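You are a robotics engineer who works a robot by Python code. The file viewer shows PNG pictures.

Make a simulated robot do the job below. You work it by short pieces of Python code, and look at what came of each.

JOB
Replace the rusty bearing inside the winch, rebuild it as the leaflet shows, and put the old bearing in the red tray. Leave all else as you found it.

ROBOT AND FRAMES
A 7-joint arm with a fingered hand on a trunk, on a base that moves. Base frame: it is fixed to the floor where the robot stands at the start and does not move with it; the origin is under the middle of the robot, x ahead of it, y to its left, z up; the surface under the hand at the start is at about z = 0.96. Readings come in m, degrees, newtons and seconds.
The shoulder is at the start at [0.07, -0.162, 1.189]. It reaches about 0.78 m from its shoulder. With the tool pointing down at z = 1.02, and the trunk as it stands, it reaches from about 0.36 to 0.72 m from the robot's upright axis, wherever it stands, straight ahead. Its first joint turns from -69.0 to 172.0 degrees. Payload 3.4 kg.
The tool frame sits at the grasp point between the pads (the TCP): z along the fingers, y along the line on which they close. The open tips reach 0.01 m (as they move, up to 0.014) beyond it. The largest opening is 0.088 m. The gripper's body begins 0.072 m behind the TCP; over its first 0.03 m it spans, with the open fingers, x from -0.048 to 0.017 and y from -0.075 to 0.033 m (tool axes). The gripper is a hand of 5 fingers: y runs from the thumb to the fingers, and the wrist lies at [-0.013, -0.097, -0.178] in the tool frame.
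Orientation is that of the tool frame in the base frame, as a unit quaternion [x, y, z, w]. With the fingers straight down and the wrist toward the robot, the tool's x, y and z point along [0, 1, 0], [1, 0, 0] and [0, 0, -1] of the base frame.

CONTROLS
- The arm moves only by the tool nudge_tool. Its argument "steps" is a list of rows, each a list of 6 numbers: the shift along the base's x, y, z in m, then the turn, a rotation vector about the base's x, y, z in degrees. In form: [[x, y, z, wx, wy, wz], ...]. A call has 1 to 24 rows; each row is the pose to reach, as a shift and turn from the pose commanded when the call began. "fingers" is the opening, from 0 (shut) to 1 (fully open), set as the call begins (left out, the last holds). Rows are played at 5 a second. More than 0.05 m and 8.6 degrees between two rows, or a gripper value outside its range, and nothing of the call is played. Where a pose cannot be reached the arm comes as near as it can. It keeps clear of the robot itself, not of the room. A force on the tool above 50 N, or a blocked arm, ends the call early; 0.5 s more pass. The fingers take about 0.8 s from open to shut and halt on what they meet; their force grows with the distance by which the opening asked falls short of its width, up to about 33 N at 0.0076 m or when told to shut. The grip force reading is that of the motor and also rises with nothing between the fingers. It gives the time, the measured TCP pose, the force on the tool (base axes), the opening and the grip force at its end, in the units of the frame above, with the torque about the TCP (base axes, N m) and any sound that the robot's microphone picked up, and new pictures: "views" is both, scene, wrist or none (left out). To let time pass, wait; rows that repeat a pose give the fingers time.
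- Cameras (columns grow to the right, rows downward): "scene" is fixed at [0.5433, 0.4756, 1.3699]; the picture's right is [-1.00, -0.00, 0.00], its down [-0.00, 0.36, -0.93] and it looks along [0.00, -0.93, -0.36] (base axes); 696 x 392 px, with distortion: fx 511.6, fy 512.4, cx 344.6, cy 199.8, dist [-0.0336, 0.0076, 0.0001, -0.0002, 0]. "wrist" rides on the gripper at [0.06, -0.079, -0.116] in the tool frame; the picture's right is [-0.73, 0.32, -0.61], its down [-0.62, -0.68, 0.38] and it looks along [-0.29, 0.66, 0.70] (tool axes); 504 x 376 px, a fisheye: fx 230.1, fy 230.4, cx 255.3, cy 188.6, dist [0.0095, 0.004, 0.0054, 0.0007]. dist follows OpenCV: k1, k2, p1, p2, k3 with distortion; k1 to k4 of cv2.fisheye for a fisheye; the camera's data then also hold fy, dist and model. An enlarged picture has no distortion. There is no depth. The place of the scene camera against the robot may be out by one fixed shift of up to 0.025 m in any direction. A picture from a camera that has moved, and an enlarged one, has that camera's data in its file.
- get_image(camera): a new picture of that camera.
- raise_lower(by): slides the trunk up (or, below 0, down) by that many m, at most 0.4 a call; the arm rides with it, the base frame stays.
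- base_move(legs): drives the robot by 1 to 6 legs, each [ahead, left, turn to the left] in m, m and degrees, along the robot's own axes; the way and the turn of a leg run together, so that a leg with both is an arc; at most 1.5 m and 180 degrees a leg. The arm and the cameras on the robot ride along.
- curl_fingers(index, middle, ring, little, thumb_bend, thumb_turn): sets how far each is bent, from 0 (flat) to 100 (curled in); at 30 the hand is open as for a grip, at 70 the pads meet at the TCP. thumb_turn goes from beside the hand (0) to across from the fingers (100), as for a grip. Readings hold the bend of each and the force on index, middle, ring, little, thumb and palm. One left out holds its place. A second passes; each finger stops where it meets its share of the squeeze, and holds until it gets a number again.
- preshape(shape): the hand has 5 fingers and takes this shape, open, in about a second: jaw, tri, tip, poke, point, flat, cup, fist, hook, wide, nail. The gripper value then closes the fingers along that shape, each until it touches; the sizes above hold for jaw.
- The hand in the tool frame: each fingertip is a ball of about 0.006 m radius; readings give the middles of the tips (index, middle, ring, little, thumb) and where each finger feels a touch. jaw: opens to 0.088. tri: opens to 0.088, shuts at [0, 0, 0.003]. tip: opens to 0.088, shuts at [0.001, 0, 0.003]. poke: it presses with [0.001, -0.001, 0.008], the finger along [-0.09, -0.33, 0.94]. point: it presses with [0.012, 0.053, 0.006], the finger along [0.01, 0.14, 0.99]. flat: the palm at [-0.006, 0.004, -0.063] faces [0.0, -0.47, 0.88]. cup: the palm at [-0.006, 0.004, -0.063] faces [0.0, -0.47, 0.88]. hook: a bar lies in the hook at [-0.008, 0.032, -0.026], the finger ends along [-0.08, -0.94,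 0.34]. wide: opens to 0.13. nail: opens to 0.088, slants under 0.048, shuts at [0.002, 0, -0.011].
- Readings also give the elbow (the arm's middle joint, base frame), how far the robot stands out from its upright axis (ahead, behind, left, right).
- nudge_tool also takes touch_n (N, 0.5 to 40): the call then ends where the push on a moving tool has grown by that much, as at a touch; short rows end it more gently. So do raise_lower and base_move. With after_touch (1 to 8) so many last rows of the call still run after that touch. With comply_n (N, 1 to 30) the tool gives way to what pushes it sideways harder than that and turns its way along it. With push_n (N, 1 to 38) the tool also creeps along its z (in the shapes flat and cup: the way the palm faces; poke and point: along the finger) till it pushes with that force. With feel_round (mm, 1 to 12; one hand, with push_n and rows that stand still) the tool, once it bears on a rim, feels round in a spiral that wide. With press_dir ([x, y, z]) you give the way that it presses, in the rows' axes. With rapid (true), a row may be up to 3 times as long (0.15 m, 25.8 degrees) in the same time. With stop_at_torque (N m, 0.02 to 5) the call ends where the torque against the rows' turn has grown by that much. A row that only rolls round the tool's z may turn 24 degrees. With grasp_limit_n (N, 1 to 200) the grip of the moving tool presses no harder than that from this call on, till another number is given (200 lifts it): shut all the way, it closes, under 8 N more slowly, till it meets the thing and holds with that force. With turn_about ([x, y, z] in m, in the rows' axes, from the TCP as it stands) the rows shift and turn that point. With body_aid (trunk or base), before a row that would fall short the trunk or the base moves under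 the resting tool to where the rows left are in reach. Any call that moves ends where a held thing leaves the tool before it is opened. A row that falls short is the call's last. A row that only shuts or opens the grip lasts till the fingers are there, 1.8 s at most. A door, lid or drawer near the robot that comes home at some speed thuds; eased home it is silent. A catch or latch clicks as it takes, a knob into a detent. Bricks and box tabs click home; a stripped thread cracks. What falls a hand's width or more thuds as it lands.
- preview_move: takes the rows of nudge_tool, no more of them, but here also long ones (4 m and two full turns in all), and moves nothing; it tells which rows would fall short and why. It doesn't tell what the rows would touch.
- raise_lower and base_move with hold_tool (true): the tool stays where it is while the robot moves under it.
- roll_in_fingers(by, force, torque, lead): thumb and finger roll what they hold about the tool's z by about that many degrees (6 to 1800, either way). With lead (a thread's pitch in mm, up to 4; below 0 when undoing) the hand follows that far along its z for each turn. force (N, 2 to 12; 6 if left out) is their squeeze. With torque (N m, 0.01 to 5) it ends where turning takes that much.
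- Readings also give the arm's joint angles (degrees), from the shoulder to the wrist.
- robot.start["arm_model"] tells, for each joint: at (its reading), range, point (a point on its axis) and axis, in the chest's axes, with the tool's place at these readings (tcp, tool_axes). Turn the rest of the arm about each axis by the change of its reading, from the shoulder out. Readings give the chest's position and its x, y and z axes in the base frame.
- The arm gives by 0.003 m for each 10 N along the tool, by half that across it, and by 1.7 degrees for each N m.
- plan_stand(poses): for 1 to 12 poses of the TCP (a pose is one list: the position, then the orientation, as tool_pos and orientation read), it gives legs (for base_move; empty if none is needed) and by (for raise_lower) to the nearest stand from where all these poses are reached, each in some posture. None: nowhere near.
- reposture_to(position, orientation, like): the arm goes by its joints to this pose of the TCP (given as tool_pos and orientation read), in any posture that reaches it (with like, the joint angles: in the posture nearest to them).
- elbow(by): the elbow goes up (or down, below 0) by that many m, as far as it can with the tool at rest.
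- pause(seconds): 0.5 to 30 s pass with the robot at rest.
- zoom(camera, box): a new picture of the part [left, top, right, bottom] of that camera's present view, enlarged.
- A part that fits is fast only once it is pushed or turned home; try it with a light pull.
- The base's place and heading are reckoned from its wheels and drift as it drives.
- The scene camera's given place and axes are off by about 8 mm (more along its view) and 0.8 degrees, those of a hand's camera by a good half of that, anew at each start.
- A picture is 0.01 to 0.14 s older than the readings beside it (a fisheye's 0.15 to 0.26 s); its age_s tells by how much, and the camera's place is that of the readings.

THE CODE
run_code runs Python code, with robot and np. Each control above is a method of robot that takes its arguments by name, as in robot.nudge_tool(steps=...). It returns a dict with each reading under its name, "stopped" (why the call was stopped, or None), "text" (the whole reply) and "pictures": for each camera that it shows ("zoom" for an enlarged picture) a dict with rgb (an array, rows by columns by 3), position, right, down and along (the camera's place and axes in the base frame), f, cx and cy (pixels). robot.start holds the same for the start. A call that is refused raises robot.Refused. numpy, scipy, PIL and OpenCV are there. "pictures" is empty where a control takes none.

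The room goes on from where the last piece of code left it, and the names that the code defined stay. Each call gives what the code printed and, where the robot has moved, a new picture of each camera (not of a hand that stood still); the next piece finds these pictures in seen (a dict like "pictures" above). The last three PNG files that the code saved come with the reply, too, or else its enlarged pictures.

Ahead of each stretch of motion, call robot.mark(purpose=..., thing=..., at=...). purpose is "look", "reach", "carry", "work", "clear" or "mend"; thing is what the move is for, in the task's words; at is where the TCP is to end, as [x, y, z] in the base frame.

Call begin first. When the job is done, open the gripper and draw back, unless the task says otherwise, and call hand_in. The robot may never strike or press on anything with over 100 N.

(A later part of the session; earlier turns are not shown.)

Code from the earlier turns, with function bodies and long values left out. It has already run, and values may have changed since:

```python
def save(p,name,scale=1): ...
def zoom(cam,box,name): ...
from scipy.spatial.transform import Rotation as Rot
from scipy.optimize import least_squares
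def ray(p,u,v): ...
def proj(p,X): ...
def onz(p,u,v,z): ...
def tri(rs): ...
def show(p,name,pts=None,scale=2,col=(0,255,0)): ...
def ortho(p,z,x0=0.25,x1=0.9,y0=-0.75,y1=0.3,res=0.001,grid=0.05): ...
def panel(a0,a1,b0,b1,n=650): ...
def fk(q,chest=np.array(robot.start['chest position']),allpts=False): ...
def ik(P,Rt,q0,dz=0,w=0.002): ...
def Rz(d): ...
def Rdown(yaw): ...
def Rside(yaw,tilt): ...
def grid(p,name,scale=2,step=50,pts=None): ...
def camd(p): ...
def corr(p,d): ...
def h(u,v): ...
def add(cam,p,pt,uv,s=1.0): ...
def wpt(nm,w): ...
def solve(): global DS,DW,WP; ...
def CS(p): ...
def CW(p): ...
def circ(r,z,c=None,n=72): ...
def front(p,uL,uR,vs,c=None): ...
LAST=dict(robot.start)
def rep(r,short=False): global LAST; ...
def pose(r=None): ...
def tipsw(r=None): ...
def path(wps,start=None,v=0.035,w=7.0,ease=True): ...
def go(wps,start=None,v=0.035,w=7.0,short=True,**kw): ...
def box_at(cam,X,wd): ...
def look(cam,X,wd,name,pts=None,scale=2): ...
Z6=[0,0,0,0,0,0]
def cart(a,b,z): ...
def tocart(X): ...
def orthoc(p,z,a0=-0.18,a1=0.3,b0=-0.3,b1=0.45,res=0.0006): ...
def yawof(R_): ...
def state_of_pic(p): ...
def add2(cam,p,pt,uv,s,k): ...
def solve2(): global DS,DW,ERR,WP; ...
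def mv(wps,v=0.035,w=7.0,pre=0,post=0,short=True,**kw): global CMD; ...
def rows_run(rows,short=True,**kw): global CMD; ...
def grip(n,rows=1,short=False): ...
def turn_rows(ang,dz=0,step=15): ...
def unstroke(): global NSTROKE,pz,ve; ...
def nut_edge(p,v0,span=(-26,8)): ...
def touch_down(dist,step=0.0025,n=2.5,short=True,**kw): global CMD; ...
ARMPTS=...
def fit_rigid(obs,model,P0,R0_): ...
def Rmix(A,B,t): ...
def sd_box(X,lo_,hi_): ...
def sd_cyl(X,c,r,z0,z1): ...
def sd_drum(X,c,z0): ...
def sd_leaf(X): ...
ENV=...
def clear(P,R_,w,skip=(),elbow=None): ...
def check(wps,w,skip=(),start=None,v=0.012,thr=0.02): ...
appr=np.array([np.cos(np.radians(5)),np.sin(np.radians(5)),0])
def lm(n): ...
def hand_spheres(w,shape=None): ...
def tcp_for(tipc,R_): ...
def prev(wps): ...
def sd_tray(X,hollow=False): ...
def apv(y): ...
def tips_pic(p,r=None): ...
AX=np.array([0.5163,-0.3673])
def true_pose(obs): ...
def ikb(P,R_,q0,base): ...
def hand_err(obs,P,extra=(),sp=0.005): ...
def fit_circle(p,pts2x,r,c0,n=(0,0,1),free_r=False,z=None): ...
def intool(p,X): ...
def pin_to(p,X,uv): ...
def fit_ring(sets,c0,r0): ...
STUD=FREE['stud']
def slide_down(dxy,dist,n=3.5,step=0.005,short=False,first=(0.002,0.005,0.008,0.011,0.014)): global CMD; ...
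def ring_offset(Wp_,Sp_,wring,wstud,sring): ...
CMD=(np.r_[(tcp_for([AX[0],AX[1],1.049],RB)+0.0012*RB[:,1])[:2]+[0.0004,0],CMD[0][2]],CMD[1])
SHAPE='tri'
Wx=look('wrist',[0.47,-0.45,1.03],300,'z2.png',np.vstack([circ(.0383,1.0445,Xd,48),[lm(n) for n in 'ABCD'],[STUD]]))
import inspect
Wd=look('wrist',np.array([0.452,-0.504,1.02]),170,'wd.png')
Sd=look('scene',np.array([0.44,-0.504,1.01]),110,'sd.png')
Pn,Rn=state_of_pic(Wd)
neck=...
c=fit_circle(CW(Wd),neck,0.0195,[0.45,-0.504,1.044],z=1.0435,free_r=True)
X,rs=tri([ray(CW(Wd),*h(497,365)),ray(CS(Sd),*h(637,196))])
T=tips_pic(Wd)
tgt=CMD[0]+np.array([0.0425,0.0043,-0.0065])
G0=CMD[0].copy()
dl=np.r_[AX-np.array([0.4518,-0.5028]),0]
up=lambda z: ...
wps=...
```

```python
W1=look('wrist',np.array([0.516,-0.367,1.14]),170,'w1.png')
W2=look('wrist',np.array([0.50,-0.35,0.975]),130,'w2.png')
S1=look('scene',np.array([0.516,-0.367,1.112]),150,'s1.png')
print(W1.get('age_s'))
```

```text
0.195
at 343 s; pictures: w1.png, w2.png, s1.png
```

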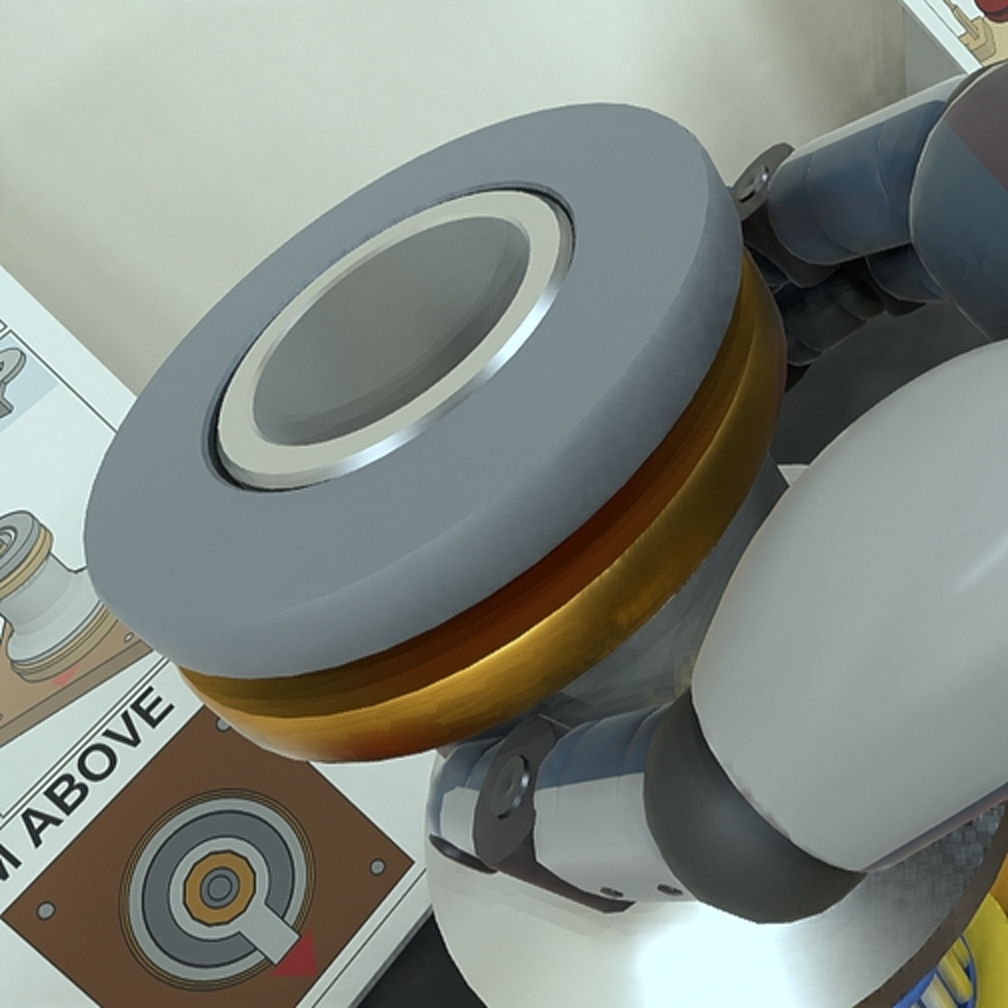

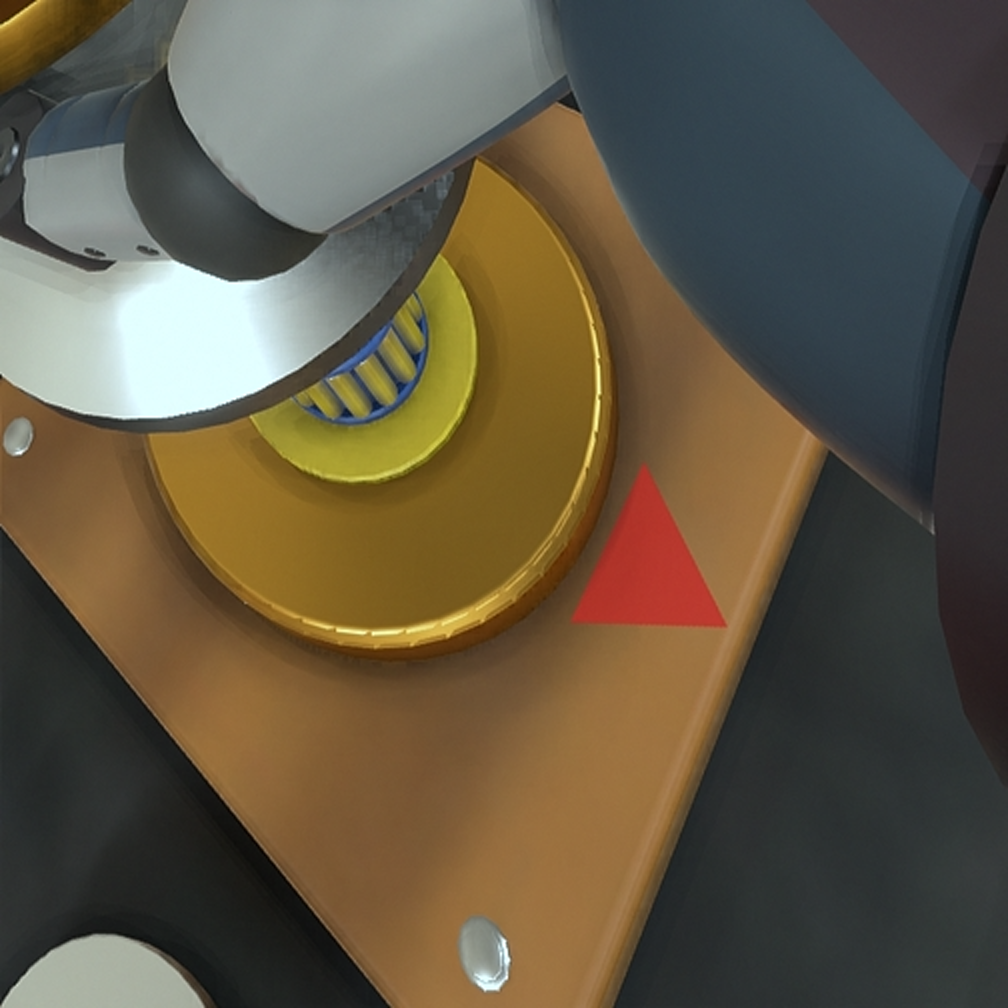

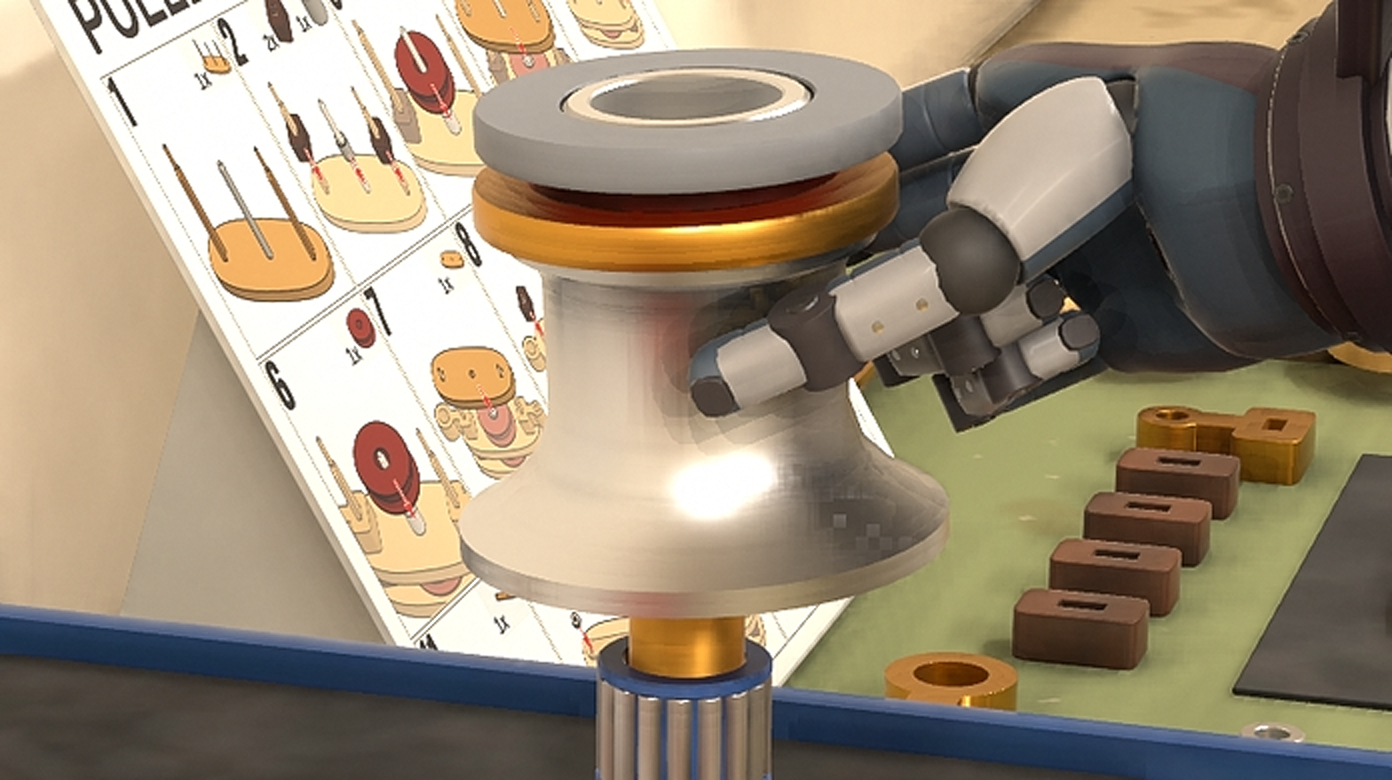

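```python
for n in ('A','B','C','D','tip','ar1','ar2'): print(n,lm(n),((proj(CW(W2),lm(n))[0]+.5)*2-.5).round(0))
```

```text
A [ 0.5916 -0.3291  0.9755] [ 15. 437.]
B [ 0.478  -0.2921  0.9755] [482. 952.]
C [ 0.441  -0.4057  0.9755] [777. 275.]
D [ 0.5546 -0.4427  0.9755] [300.  38.]
tip [ 0.4478 -0.3451  0.975 ] [724. 626.]
ar1 [ 0.4712 -0.3372  0.975 ] [569. 622.]
ar2 [ 0.462  -0.3653  0.975 ] [641. 463.]
at 343 s; pictures: none, as the robot has not moved
```

```python
Pn,Rn=state_of_pic(W2)
e=hand_err([(W2,'A',(18,437)),(W2,'B',(485,955)),(W2,'tip',(728,627)),(W2,'ar1',(572,622)),(W2,'ar2',(645,462))],Pn)
def moved(p,P,e):
    q=dict(CW(p)); Rr=Rot.from_rotvec(e[3:])
    q['position']=P+e[:3]+Rr.apply(np.array(q['position'])-P)
    for k in ('right','down','along'): q[k]=Rr.apply(np.array(q[k]))
    return q
def circ3(c,ax,r,n=720):
    u=np.cross([0,1,0],ax); u/=np.linalg.norm(u); v=np.cross(ax,u); a=np.linspace(0,2*np.pi,n,endpoint=False)
    return c+r*(np.outer(np.cos(a),u)+np.outer(np.sin(a),v))
def dist_curve(q,C,pts):
    uv=(proj(q,C)+.5)*2-.5; a=uv; b=np.roll(uv,-1,0); d=b-a; out=[]
    for p in np.array(pts,float):
        t=np.clip(((p-a)*d).sum(1)/(d*d).sum(1),0,1); D=p-(a+t[:,None]*d); i=np.argmin((D*D).sum(1))
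        out.append(np.sign(d[i,0]*D[i,1]-d[i,1]*D[i,0])*np.linalg.norm(D[i]))
    return out
q1,q2,qs=moved(W1,Pn,e),moved(W2,Pn,e),CS(S1)
bore=[(253,412),(266,438),(300,445),(350,434),(400,408),(450,372),(495,322),(524,272),(528,243),(512,222),(480,217),(430,230),(380,256),(330,293),(285,342)]
neckw=[(218,435),(232,475),(275,489),(330,480),(400,450),(470,397),(530,330),(566,270),(570,225),(545,196),(500,189),(440,203),(370,236),(300,292),(245,360)]
botw=[(90,427),(150,433),(230,421),(300,392),(370,340),(420,285),(455,222),(472,170)]
bots=[(463,556),(500,588),(560,607),(650,616),(750,612),(850,592),(920,563),(947,530)]
necks=[(562,104),(812,93),(690,68),(690,125),(600,120),(770,117),(610,79),(770,73)]
def fdrum(x):
    c=x[:3]; ax=np.array([x[3],x[4],1.]); ax/=np.linalg.norm(ax); H,rb,rn,ri=x[5:9]
    o=dist_curve(q1,circ3(c+H*ax,ax,ri),bore)+dist_curve(q1,circ3(c+(H-0.0005)*ax,ax,rn),neckw)+dist_curve(q2,circ3(c,ax,rb),botw)+dist_curve(qs,circ3(c,ax,rb),bots)+dist_curve(qs,circ3(c+(H-0.0005)*ax,ax,rn),necks)
    return np.r_[o,(H-0.0825)/0.0005]
s=least_squares(fdrum,[0.513,-0.367,1.085,0.05,0,0.0825,0.0455,0.0223,0.0183],x_scale=[1e-3]*3+[1e-2]*2+[1e-3]*4,diff_step=None)
print(s.x.round(4),np.degrees(s.x[3:5]),s.fun.round(1))
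print('bottom offset mm',(s.x[:2]-AX)*1000,'top',(s.x[:2]+s.x[3:5]*0.0825-AX)*1000,'true TCP',Pn+e[:3],CMD[0])
print(front(S1,597,772,[700],c=AX),front(S1,630,745,[640],c=AX))
```

```text
err mm [ 0.13 -0.11 -0.62] deg [ 0.06 -0.23  0.02] res [-1.  -0.1  0.3 -0.6  0.  -0.2  0.3  0.1 -0.1  1. ]
[ 0.5132 -0.3651  1.0848  0.0461  0.0159  0.0824  0.0453  0.0221  0.017 ] [2.6388 0.913 ] [-0.3  2.7  1.8  1.4 -0.1  0.2 -1.6  0.7  3.2  1.6 -1.4 -4.  -5.4 -5.6 -6.  -3.5 -0.9  0.9  1.3  2.4 -0.7 -3.6 -1.  -0.4 -0.3  0.9  1.7  3.8  1.9
 -1.2  2.1 -0.2 -1.  -0.5 -0.7  1.   0.3 -0.7  1.9  2.3  2.5  1.  -0.3 -2.7 -2.7 -2.   5.3  0.6  4.7 -6.7 -5.8 -4.1  3.9  3.6 -0.2]
bottom offset mm [-3.1003  2.2319] top [0.6993 3.5465] true TCP [ 0.5134 -0.3665  1.1245] [ 0.5123 -0.3659  1.1265]
('dia 0.0331', array([ 0.5166, -0.3673]), [np.float64(1.0568)]) ('dia 0.0217', array([ 0.5162, -0.3673]), [np.float64(1.0666)])
at 343 s; pictures: none, as the robot has not moved
```

```python
Pt=Pn+e[:3]; bot=s.x[:3].copy()
rv=np.radians([0.7,-2.9,0]); Rr=Rot.from_rotvec(rv)
newbot=Pt+Rr.apply(bot-Pt)
sh=np.r_[AX+np.array([0,0.0003])-newbot[:2],0]; print(sh)
zs=[0.002,0.006,0.011,0.016,0.020,0.0235,0.027,0.031]+list(np.linspace(0.036,0.098,13))
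fr=[0.25,0.65,1]+[1]*30
rows=[list(np.r_[sh[:2]*f,-z,np.degrees(rv)*f]) for z,f in zip(zs,fr)]
print(robot.preview_move(steps=[[float(x) for x in q] for q in rows])['text'])
c0=CMD
robot.mark(purpose='carry',thing='drum',at=[0.515,-0.368,1.030])
r=rows_run(rows,short=False,touch_n=5)
if r['stopped']: CMD=(np.r_[c0[0][:2]+sh[:2],r['tool_pos'][2]],Rr.as_matrix()@c0[1])
S1=look('scene',np.array([0.516,-0.367,1.05]),170,'s1.png')
W1=look('wrist',np.array([0.516,-0.367,1.06]),220,'w1.png')
```

```text
[ 0.0011 -0.0024  0.    ]
every row is in reach
fingertips at the last pose, as now bent (base frame): [[0.523, -0.399, 1.032], [0.518, -0.399, 1.019], [0.457, -0.37, 1.028], [0.45, -0.371, 1.02], [0.515, -0.337, 1.026]]
time: 348.5
tool_pos: [0.5161, -0.3683, 1.0291]
orientation: [0.824, 0.035, 0.565, -0.026]
ft_force: [1.9, 0.9, -3.7]
torque: [-0.06, -0.02, -0.02]
gripper_width: 0.0417
gripper_force: 25.8
shape: tri
bend: [48.0, 49.0, 100.0, 100.0, 55.0, 100.0]
finger forces: [13.1, 12.8, 0.1, 0.0, 25.8, 0.0]
fingertips: [[0.007, 0.0299, 0.0028], [-0.0072, 0.0299, 0.0032], [-0.021, -0.004, -0.0551], [-0.0305, -0.0045, -0.0593], [0.0005, -0.0321, 0.0034]]
touch: [[0.0073, 0.0265, 0.0039], [-0.0074, 0.0272, 0.003], -, -, [-0.0005, -0.0288, 0.0021]]
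joint angles: [-4.9, 18.3, 7.6, 104.9, -29.0, -42.3, 126.7]
elbow: [0.0765, -0.2645, 1.0589]
joints allow a turn about the tool's z of: [60.0, -30.0]
trunk travel left (down, up): [-0.838, 0.102]
robot x, y, heading: [0.0048, -0.0077, 0.1]
stands out: [0.53, 0.261, 0.261, 0.426]
chest position: [0.003, -0.0049, 1.352]
chest axes: [[1.0, 0.0006, -0.0007], [-0.0006, 1.0, 0.002], [0.0007, -0.002, 1.0]]
stopped in row 21: the force on the tool changed by as much as was asked; the commanded pose now lies on the row's line, as far along as the tool got
at 348 s; pictures: scene, wrist, s1.png, w1.png
```

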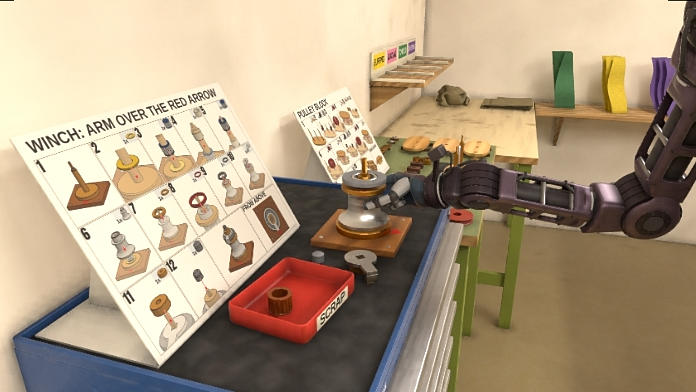

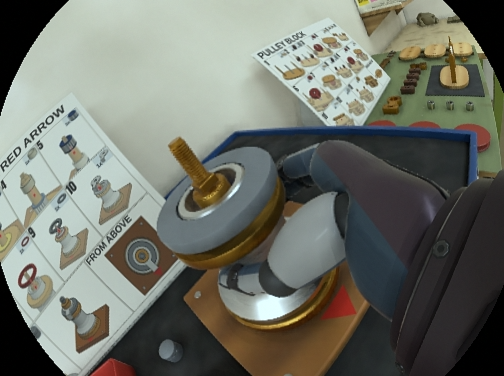

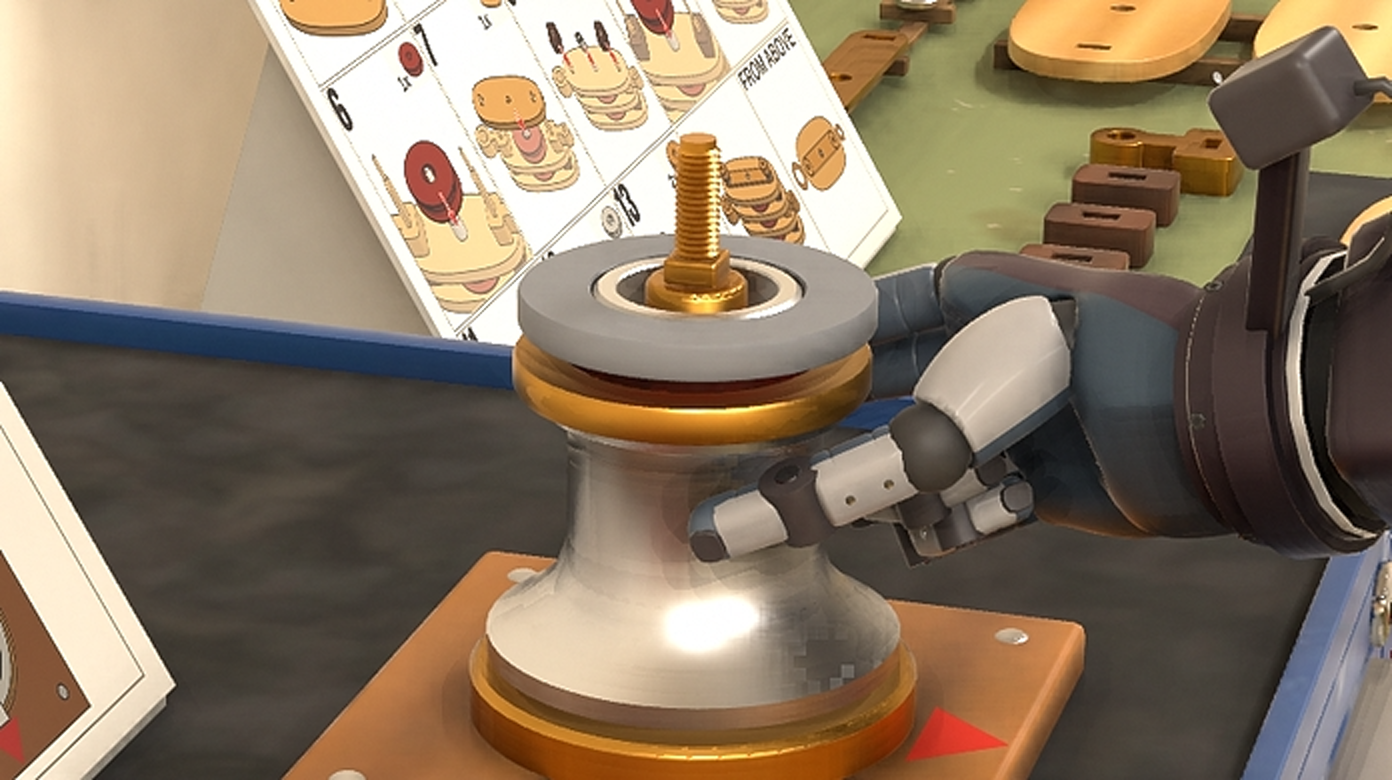

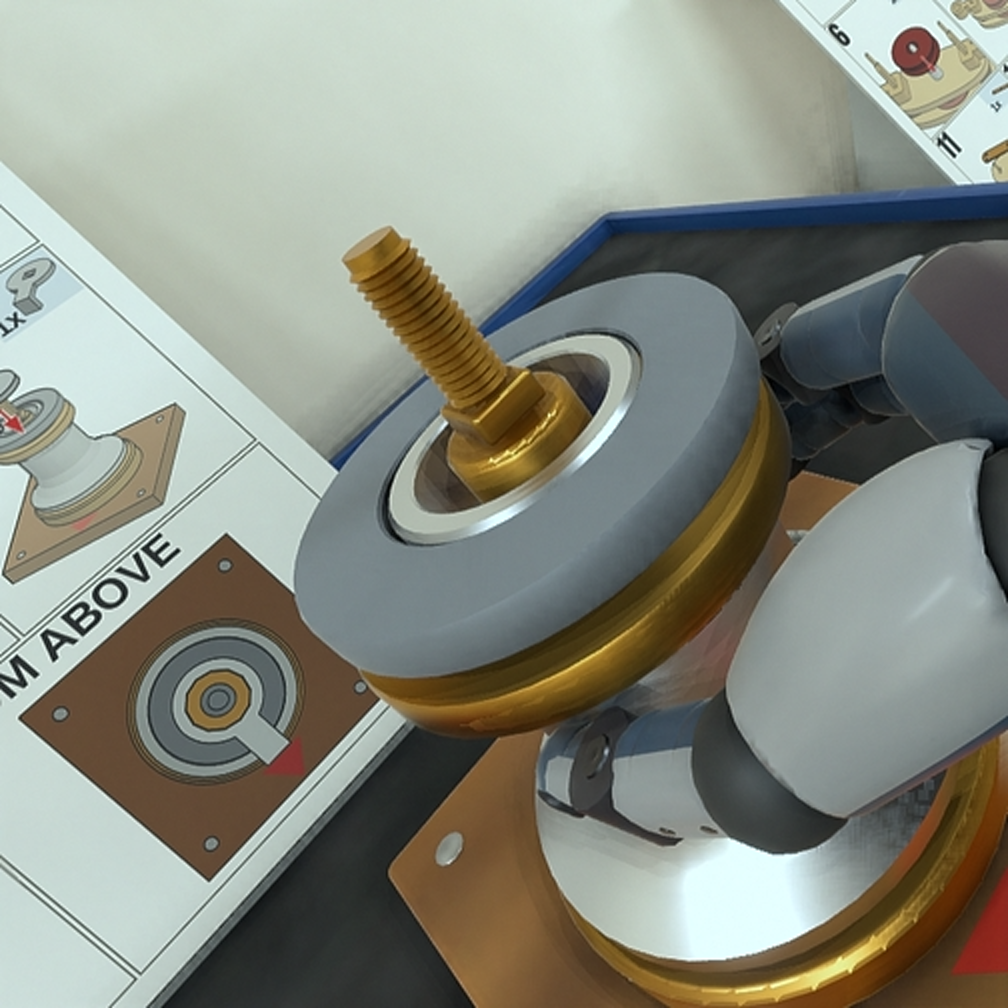

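```python
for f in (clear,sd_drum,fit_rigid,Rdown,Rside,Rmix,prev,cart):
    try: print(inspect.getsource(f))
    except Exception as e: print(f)
print(ENV.keys(), SHAPE if isinstance(SHAPE,str) else type(SHAPE))
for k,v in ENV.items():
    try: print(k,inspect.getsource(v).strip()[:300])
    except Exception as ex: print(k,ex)
print(ARMPTS)
S1=look('scene',np.array([0.516,-0.367,1.05]),130,'s1.png',pts=np.r_[circ(0.039,1.0735,AX),circ(0.0453,0.991,AX)])
Sa=look('scene',np.array([0.535,-0.24,0.97]),90,'sa.png')
Wa=look('wrist',np.array([0.535,-0.26,0.97]),120,'wa.png')
```

```text
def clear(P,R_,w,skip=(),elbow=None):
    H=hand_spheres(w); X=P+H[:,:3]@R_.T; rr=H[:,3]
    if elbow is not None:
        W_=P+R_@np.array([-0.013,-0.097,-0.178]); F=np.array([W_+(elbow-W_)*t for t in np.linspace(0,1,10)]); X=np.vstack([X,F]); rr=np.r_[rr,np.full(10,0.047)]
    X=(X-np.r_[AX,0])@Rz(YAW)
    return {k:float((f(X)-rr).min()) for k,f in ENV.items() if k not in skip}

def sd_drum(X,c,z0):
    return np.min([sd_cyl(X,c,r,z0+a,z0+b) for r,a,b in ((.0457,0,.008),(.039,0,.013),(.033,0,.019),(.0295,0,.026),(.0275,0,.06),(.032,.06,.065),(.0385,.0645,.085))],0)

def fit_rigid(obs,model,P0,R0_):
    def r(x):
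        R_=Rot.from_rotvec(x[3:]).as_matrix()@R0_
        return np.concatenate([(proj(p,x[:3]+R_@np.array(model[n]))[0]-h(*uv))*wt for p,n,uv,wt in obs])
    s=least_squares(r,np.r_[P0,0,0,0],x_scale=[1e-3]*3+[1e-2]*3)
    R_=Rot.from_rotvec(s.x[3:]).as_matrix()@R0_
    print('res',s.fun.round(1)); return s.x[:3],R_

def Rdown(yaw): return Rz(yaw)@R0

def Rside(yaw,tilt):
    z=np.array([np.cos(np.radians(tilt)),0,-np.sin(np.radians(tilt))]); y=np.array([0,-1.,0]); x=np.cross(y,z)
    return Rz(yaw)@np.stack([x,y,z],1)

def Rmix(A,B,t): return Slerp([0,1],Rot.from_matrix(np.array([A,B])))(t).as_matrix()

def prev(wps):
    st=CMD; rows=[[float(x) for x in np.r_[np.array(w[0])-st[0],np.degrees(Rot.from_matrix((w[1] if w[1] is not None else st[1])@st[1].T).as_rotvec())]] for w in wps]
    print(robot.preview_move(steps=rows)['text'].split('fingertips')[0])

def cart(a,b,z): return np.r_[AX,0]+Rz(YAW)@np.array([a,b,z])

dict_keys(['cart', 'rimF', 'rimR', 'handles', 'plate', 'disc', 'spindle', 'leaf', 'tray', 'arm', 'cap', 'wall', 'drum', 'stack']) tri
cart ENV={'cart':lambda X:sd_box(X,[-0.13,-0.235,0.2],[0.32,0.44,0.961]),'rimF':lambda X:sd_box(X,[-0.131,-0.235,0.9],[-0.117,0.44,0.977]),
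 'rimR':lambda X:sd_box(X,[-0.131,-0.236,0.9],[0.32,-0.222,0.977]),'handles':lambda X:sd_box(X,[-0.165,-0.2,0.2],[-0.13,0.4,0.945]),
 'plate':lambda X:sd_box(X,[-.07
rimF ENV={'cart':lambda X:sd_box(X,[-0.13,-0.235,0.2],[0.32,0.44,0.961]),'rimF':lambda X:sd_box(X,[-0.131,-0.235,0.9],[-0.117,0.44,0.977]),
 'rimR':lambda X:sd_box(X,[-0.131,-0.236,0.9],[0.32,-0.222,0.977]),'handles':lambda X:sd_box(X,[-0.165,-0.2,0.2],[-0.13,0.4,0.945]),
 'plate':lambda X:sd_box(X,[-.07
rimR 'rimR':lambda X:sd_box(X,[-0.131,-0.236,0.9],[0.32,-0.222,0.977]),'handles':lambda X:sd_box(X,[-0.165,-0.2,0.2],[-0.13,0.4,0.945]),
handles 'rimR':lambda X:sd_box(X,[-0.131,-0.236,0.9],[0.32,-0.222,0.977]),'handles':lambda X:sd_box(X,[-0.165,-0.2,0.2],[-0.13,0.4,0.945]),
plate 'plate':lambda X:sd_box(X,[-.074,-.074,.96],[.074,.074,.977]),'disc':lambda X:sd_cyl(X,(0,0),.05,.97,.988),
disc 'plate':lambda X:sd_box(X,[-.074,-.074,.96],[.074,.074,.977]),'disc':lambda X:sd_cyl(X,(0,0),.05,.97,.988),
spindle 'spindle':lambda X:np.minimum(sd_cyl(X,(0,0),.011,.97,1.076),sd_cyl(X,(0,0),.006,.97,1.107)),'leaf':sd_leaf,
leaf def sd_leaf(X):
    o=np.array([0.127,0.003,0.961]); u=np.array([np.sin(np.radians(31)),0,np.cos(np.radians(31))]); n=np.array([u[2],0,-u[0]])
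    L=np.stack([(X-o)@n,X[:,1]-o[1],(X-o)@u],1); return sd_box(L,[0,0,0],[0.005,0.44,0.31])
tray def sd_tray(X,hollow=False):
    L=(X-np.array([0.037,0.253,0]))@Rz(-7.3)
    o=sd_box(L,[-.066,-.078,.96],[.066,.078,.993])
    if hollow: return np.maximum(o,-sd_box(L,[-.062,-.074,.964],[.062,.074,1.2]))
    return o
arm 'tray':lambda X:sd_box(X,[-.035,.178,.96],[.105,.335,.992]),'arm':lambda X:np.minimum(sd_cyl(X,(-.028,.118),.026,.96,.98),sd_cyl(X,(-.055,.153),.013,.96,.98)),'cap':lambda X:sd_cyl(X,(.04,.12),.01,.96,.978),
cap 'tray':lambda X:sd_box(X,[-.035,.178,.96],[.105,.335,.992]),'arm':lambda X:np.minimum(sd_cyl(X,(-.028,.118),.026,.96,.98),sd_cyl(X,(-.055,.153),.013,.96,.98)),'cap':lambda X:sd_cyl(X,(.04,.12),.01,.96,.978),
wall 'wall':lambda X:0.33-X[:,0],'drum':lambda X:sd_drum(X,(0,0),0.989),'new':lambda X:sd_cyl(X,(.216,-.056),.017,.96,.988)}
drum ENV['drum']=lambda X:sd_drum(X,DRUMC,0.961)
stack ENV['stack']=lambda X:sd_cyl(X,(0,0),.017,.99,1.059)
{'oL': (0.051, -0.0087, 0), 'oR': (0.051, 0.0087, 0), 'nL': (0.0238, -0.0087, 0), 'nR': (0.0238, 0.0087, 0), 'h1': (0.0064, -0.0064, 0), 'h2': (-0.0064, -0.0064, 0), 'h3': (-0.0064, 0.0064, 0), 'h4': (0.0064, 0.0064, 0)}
at 348 s; pictures: s1.png, sa.png, wa.png
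```

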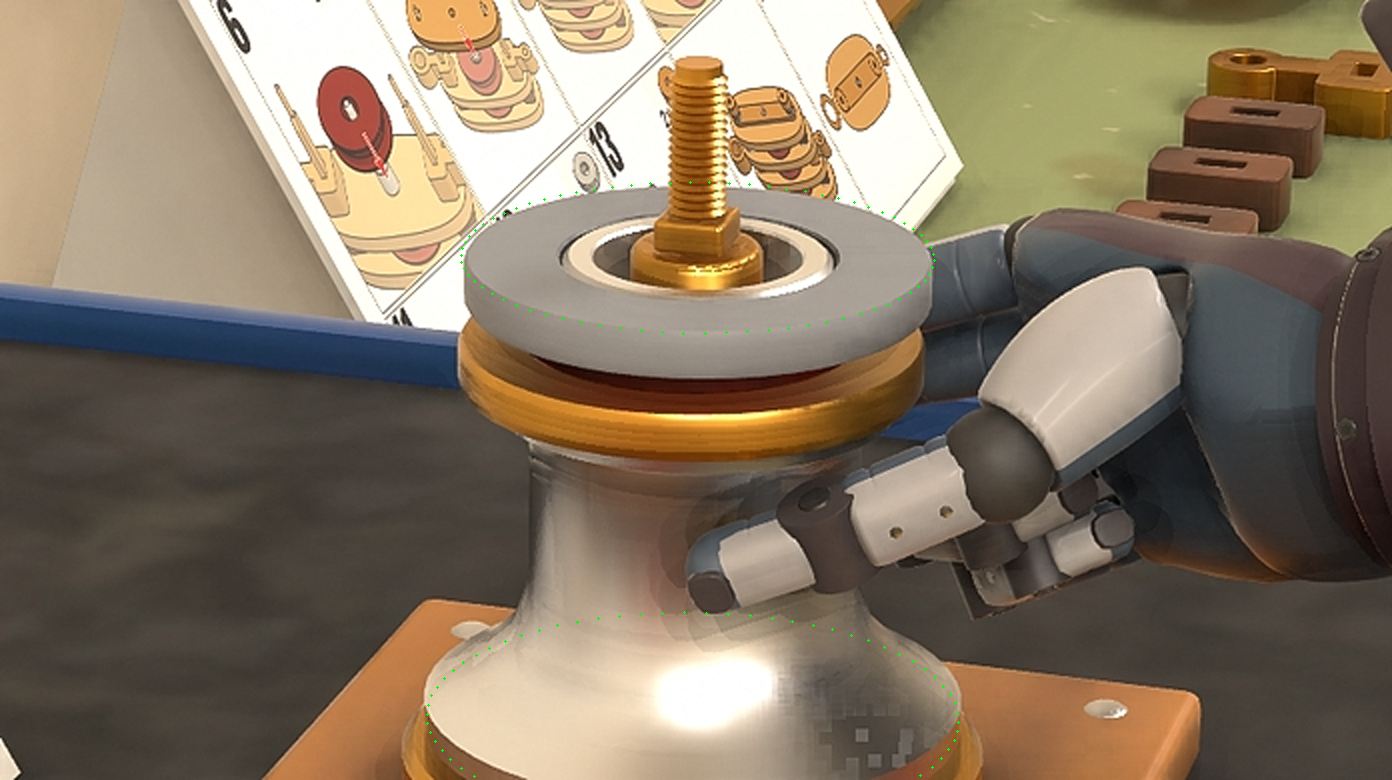

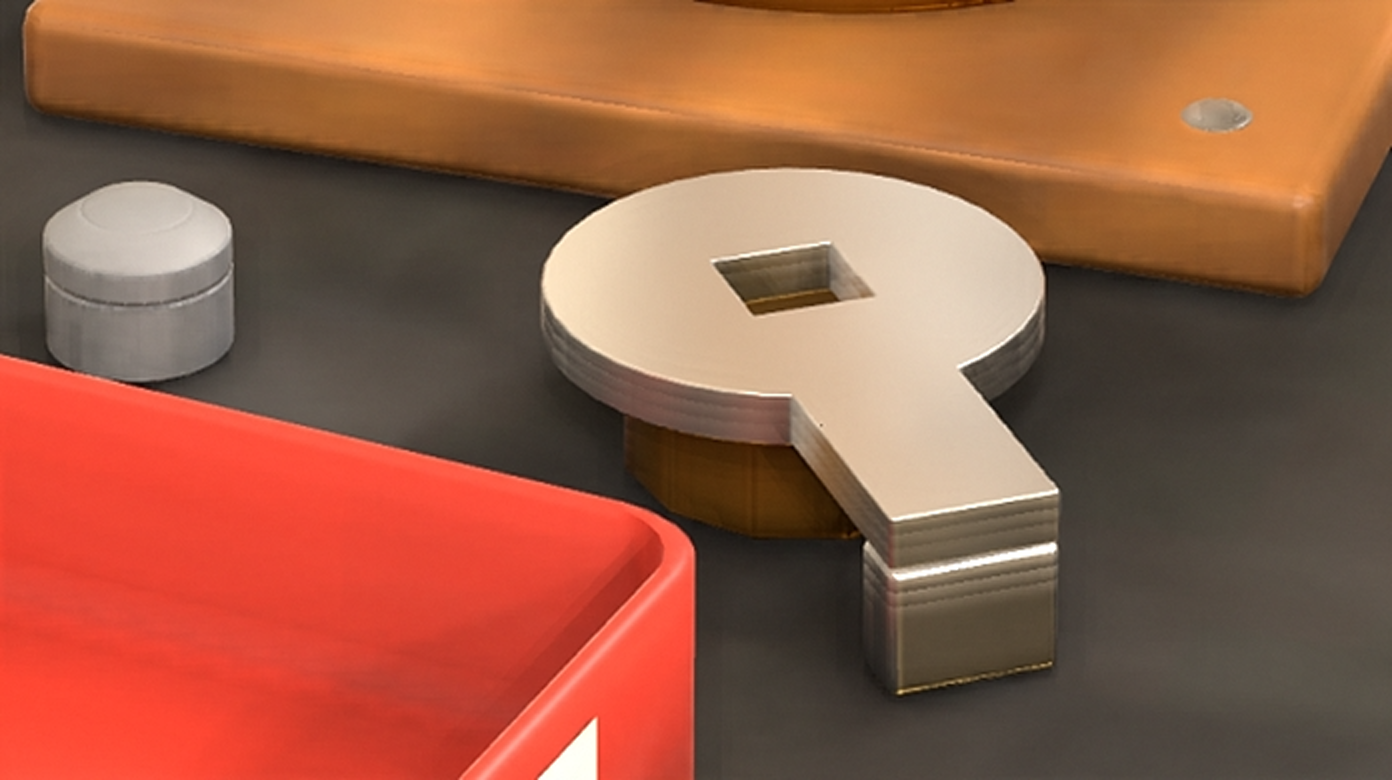

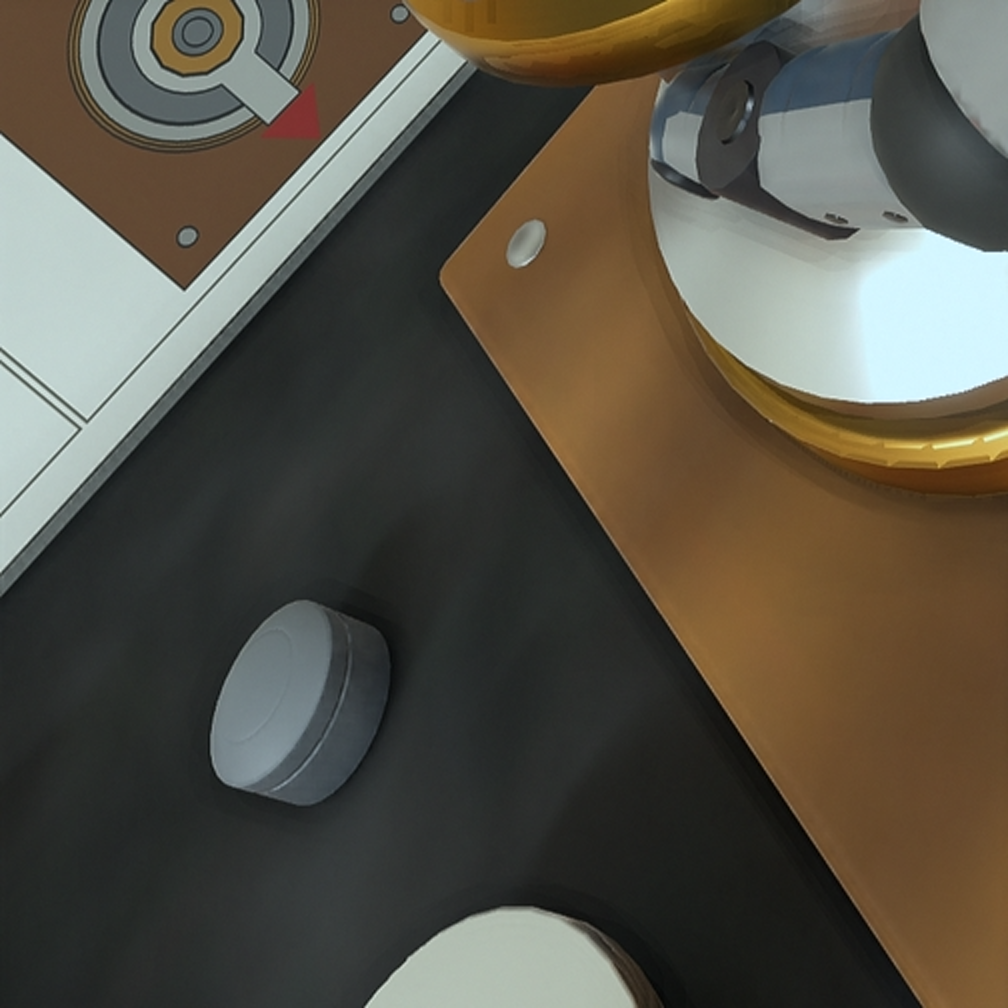

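```python
ENV['drum']=lambda X:sd_drum(X,(0,0),0.989)
px={'oR':(1059,490),'oL':(892,521),'nL':(790,396),'nR':(958,370),'h1':(752,316),'h2':(711,260),'h3':(830,242),'h4':(875,296)}
Q={k:onz(CS(Sa),*h(*v),0.979) for k,v in px.items()}
for k,v in Q.items(): print(k,v)
hc=np.mean([Q[k] for k in('h1','h2','h3','h4')],0); oc=(Q['oL']+Q['oR'])/2
print(hc,np.degrees(np.arctan2(*(oc-hc)[[1,0]])),np.linalg.norm(oc-hc),tocart(hc))
print('cap',onz(CS(Sa),*h(139,215),0.976), front(Sa,44,234,[380,300],c=np.array([0.593,-0.266])))
print(front(Sa,541,1047,[290],c=hc[:2]))
RA=Rdown(-18)
c=CMD; back=c[0]-0.05*appr+np.array([0,0,0.004])
HOV=np.r_[hc[:2],1.015]
wps=[(c[0]-0.005*appr,None,0.004),(back,None,0.02),(back+np.array([-0.012,0.04,0.04]),Rmix(c[1],RA,0.2)),(np.r_[0.485,-0.265,1.085],Rmix(c[1],RA,0.6)),(np.r_[0.518,-0.247,1.05],Rmix(c[1],RA,0.93)),(HOV,RA,0.015)]
print(np.degrees(Rot.from_matrix(RA@c[1].T).magnitude()),len(path(wps,c,w=7.5)))
check(wps,0.078,thr=0.03); prev(wps)
```

```text
oR [ 0.5004 -0.2027  0.979 ]
oL [ 0.5169 -0.1966  0.979 ]
nL [ 0.5262 -0.2219  0.979 ]
nR [ 0.5092 -0.2273  0.979 ]
h1 [ 0.5296 -0.2389  0.979 ]
h2 [ 0.5336 -0.2512  0.979 ]
h3 [ 0.5212 -0.2552  0.979 ]
h4 [ 0.517  -0.2432  0.979 ]
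[ 0.5253 -0.2471  0.979 ] 109.3326798622609 0.05034311802756806 [-0.0286  0.117   0.979 ]
cap [ 0.5936 -0.2675  0.976 ] ('dia 0.0200', array([ 0.5937, -0.266 ]), [np.float64(0.9626), np.float64(0.972)])
('dia 0.0520', array([ 0.5252, -0.2471]), [np.float64(0.9913)])
93.33014147264099 19
{'plate': (0.022, 0.0), 'disc': (0.0111, 0.0), 'spindle': (0.0185, 0.36), 'arm': (0.0296, 0.97), 'cap': (0.0293, 0.97), 'drum': (-0.0049, 0.36), 'stack': (0.0194, 0.0)}
every row is in reach
at 348 s; pictures: scene, wrist
```

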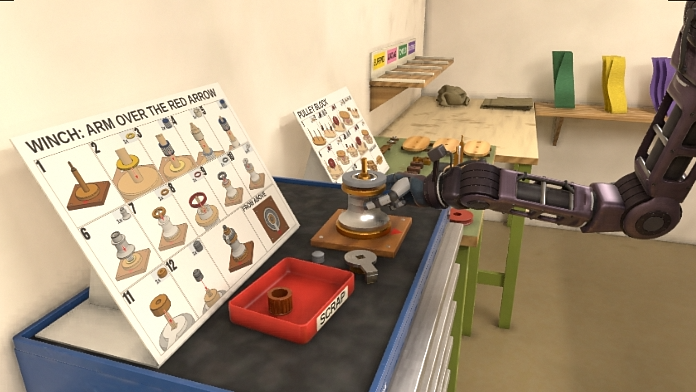

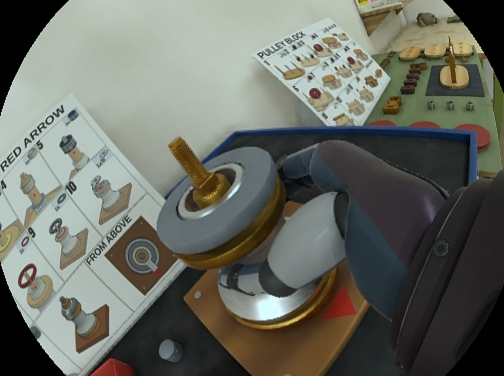

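```python
back=c[0]-0.052*appr+np.array([0,0,0.003])
HOV=np.r_[hc[:2],1.005]
wps=[(c[0]-0.004*appr,None,0.004),(back,None,0.022),(back+np.array([-0.018,0.025,0.02]),Rmix(c[1],RA,0.1)),(np.r_[0.462,-0.290,1.07],Rmix(c[1],RA,0.38)),(np.r_[0.490,-0.255,1.07],Rmix(c[1],RA,0.68)),(np.r_[0.519,-0.246,1.04],Rmix(c[1],RA,0.94)),(HOV,RA,0.014)]
print(len(path(wps,c,w=7.5)))
check(wps,0.068,thr=0.03); check(wps[2:],0.068,thr=0.03,start=(back,c[1])); prev(wps)
print(clear(np.r_[hc[:2],0.979],RA,0.068))
```

```text
19
{'plate': (0.022, 0.0), 'disc': (0.0111, 0.0), 'spindle': (0.0204, 0.0), 'arm': (0.0185, 0.97), 'cap': (0.0231, 0.97), 'drum': (-0.0004, 0.31), 'stack': (0.0144, 0.0)}
{'spindle': (0.0271, 0.24), 'arm': (0.0185, 0.97), 'cap': (0.0231, 0.97), 'drum': (-0.0004, 0.24), 'stack': (0.0235, 0.21)}
every row is in reach

{'cart': 0.007500000000000014, 'rimF': 0.03758520204323724, 'rimR': 0.2977433454837677, 'handles': 0.06121411601484083, 'plate': 0.025000456719931154, 'disc': 0.030550736348213467, 'spindle': 0.058726360280729833, 'leaf': 0.10688306969587552, 'tray': 0.04449322820394754, 'arm': 0.00633327183457166, 'cap': 0.010010238706415837, 'wall': 0.3056215155507616, 'drum': 0.030544493928522938, 'stack': 0.05272636028072983}
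at 348 s; pictures: scene, wrist
```

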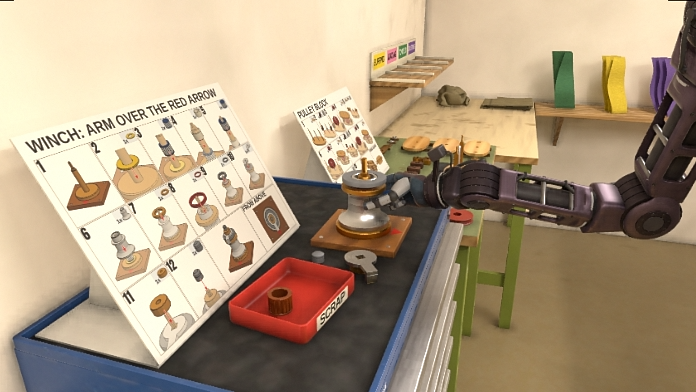

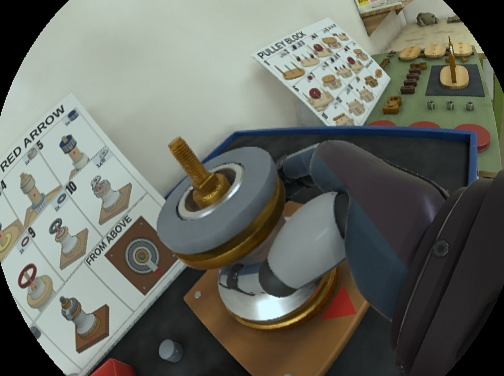

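```python
wps=[(c[0]-0.004*appr,None,0.004),(back,None,0.022),(back+np.array([-0.022,0.03,0.015]),Rmix(c[1],RA,0.08)),(np.r_[0.446,-0.280,1.06],Rmix(c[1],RA,0.33)),(np.r_[0.482,-0.248,1.06],Rmix(c[1],RA,0.66)),(np.r_[0.519,-0.246,1.035],Rmix(c[1],RA,0.94)),(HOV,RA,0.014)]
print(len(path(wps,c,w=7.5)))
check(wps,0.068,thr=0.03); check(wps[2:],0.068,thr=0.03,start=(back,c[1])); 
print(robot.preview_move(steps=path(wps,c,w=7.5))['text'])
```

```text
19
{'plate': (0.022, 0.0), 'disc': (0.0111, 0.0), 'spindle': (0.0204, 0.0), 'arm': (0.0185, 0.97), 'cap': (0.0231, 0.97), 'drum': (0.0033, 0.0), 'stack': (0.0144, 0.0)}
{'plate': (0.0291, 0.0), 'arm': (0.0185, 0.97), 'cap': (0.0231, 0.97), 'drum': (0.0128, 0.18)}
every row is in reach
fingertips at the last pose, as now bent (base frame): [[0.559, -0.251, 1.002], [0.554, -0.264, 1.002], [0.518, -0.267, 1.06], [0.515, -0.276, 1.064], [0.498, -0.238, 1.002]]
at 348 s; pictures: scene, wrist
```

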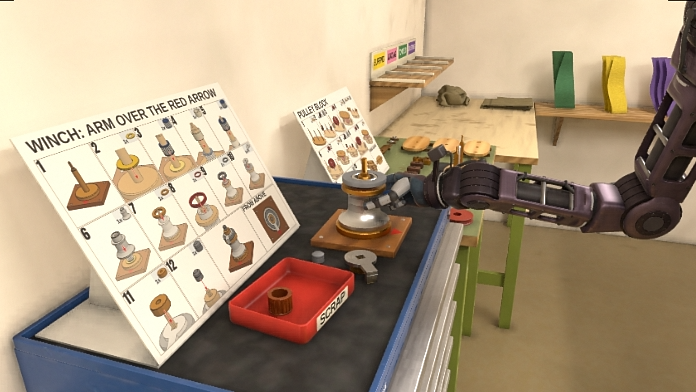

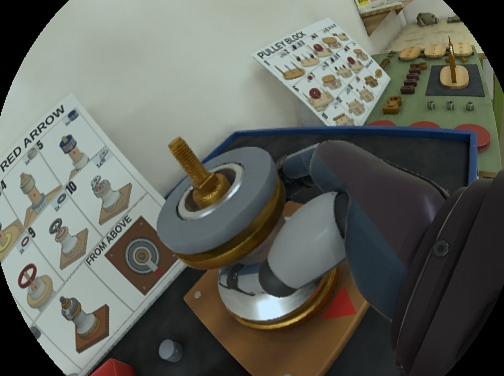

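```python
robot.mark(purpose='clear',thing='drum',at=list(np.round(back,3)))
r=rows_run([Z6],fingers=0.78)
robot.mark(purpose='reach',thing='feeder arm',at=[0.525,-0.247,0.979])
r=mv(wps,w=7.5,short=False)
Sa=look('scene',np.array([0.53,-0.245,0.985]),100,'sa.png',pts=tipsw())
Wa=look('wrist',np.array([0.525,-0.245,0.979]),220,'wa.png')
```

```text
t 350.5 pos [0.5155, -0.3685, 1.0291] F [0.0, -0.2, 0.0] T [-0.01, 0.01, 0.01] w 0.0696 ff [0.1, 0.0, 0.0, 0.0, 0.0, 0.0] stop None
time: 354.8
tool_pos: [0.5286, -0.2495, 1.0056]
orientation: [0.809, 0.588, 0.0, 0.0]
ft_force: [0.0, 0.1, 0.3]
torque: [0.04, 0.01, 0.01]
gripper_width: 0.0697
gripper_force: 0.1
shape: tri
bend: [38.0, 39.0, 95.0, 96.0, 39.0, 98.0]
finger forces: [0.0, 0.0, 0.0, 0.0, 0.0, 0.1]
fingertips: [[0.0071, 0.0399, 0.0039], [-0.0082, 0.0408, 0.0039], [-0.0205, -0.0066, -0.047], [-0.0305, -0.0065, -0.0515], [0.0001, -0.0413, 0.0016]]
joint angles: [33.4, 46.6, -44.2, 102.8, 23.8, -75.8, 59.5]
elbow: [0.2136, -0.3796, 1.1739]
joints allow a turn about the tool's z of: [10.0, -120.0]
trunk travel left (down, up): [-0.838, 0.102]
robot x, y, heading: [0.0048, -0.0077, 0.1]
stands out: [0.584, 0.261, 0.261, 0.452]
chest position: [0.0027, -0.0055, 1.3524]
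chest axes: [[1.0, 0.0006, -0.0006], [-0.0006, 1.0, 0.0019], [0.0006, -0.0019, 1.0]]
at 355 s; pictures: scene, wrist, sa.png, wa.png
```

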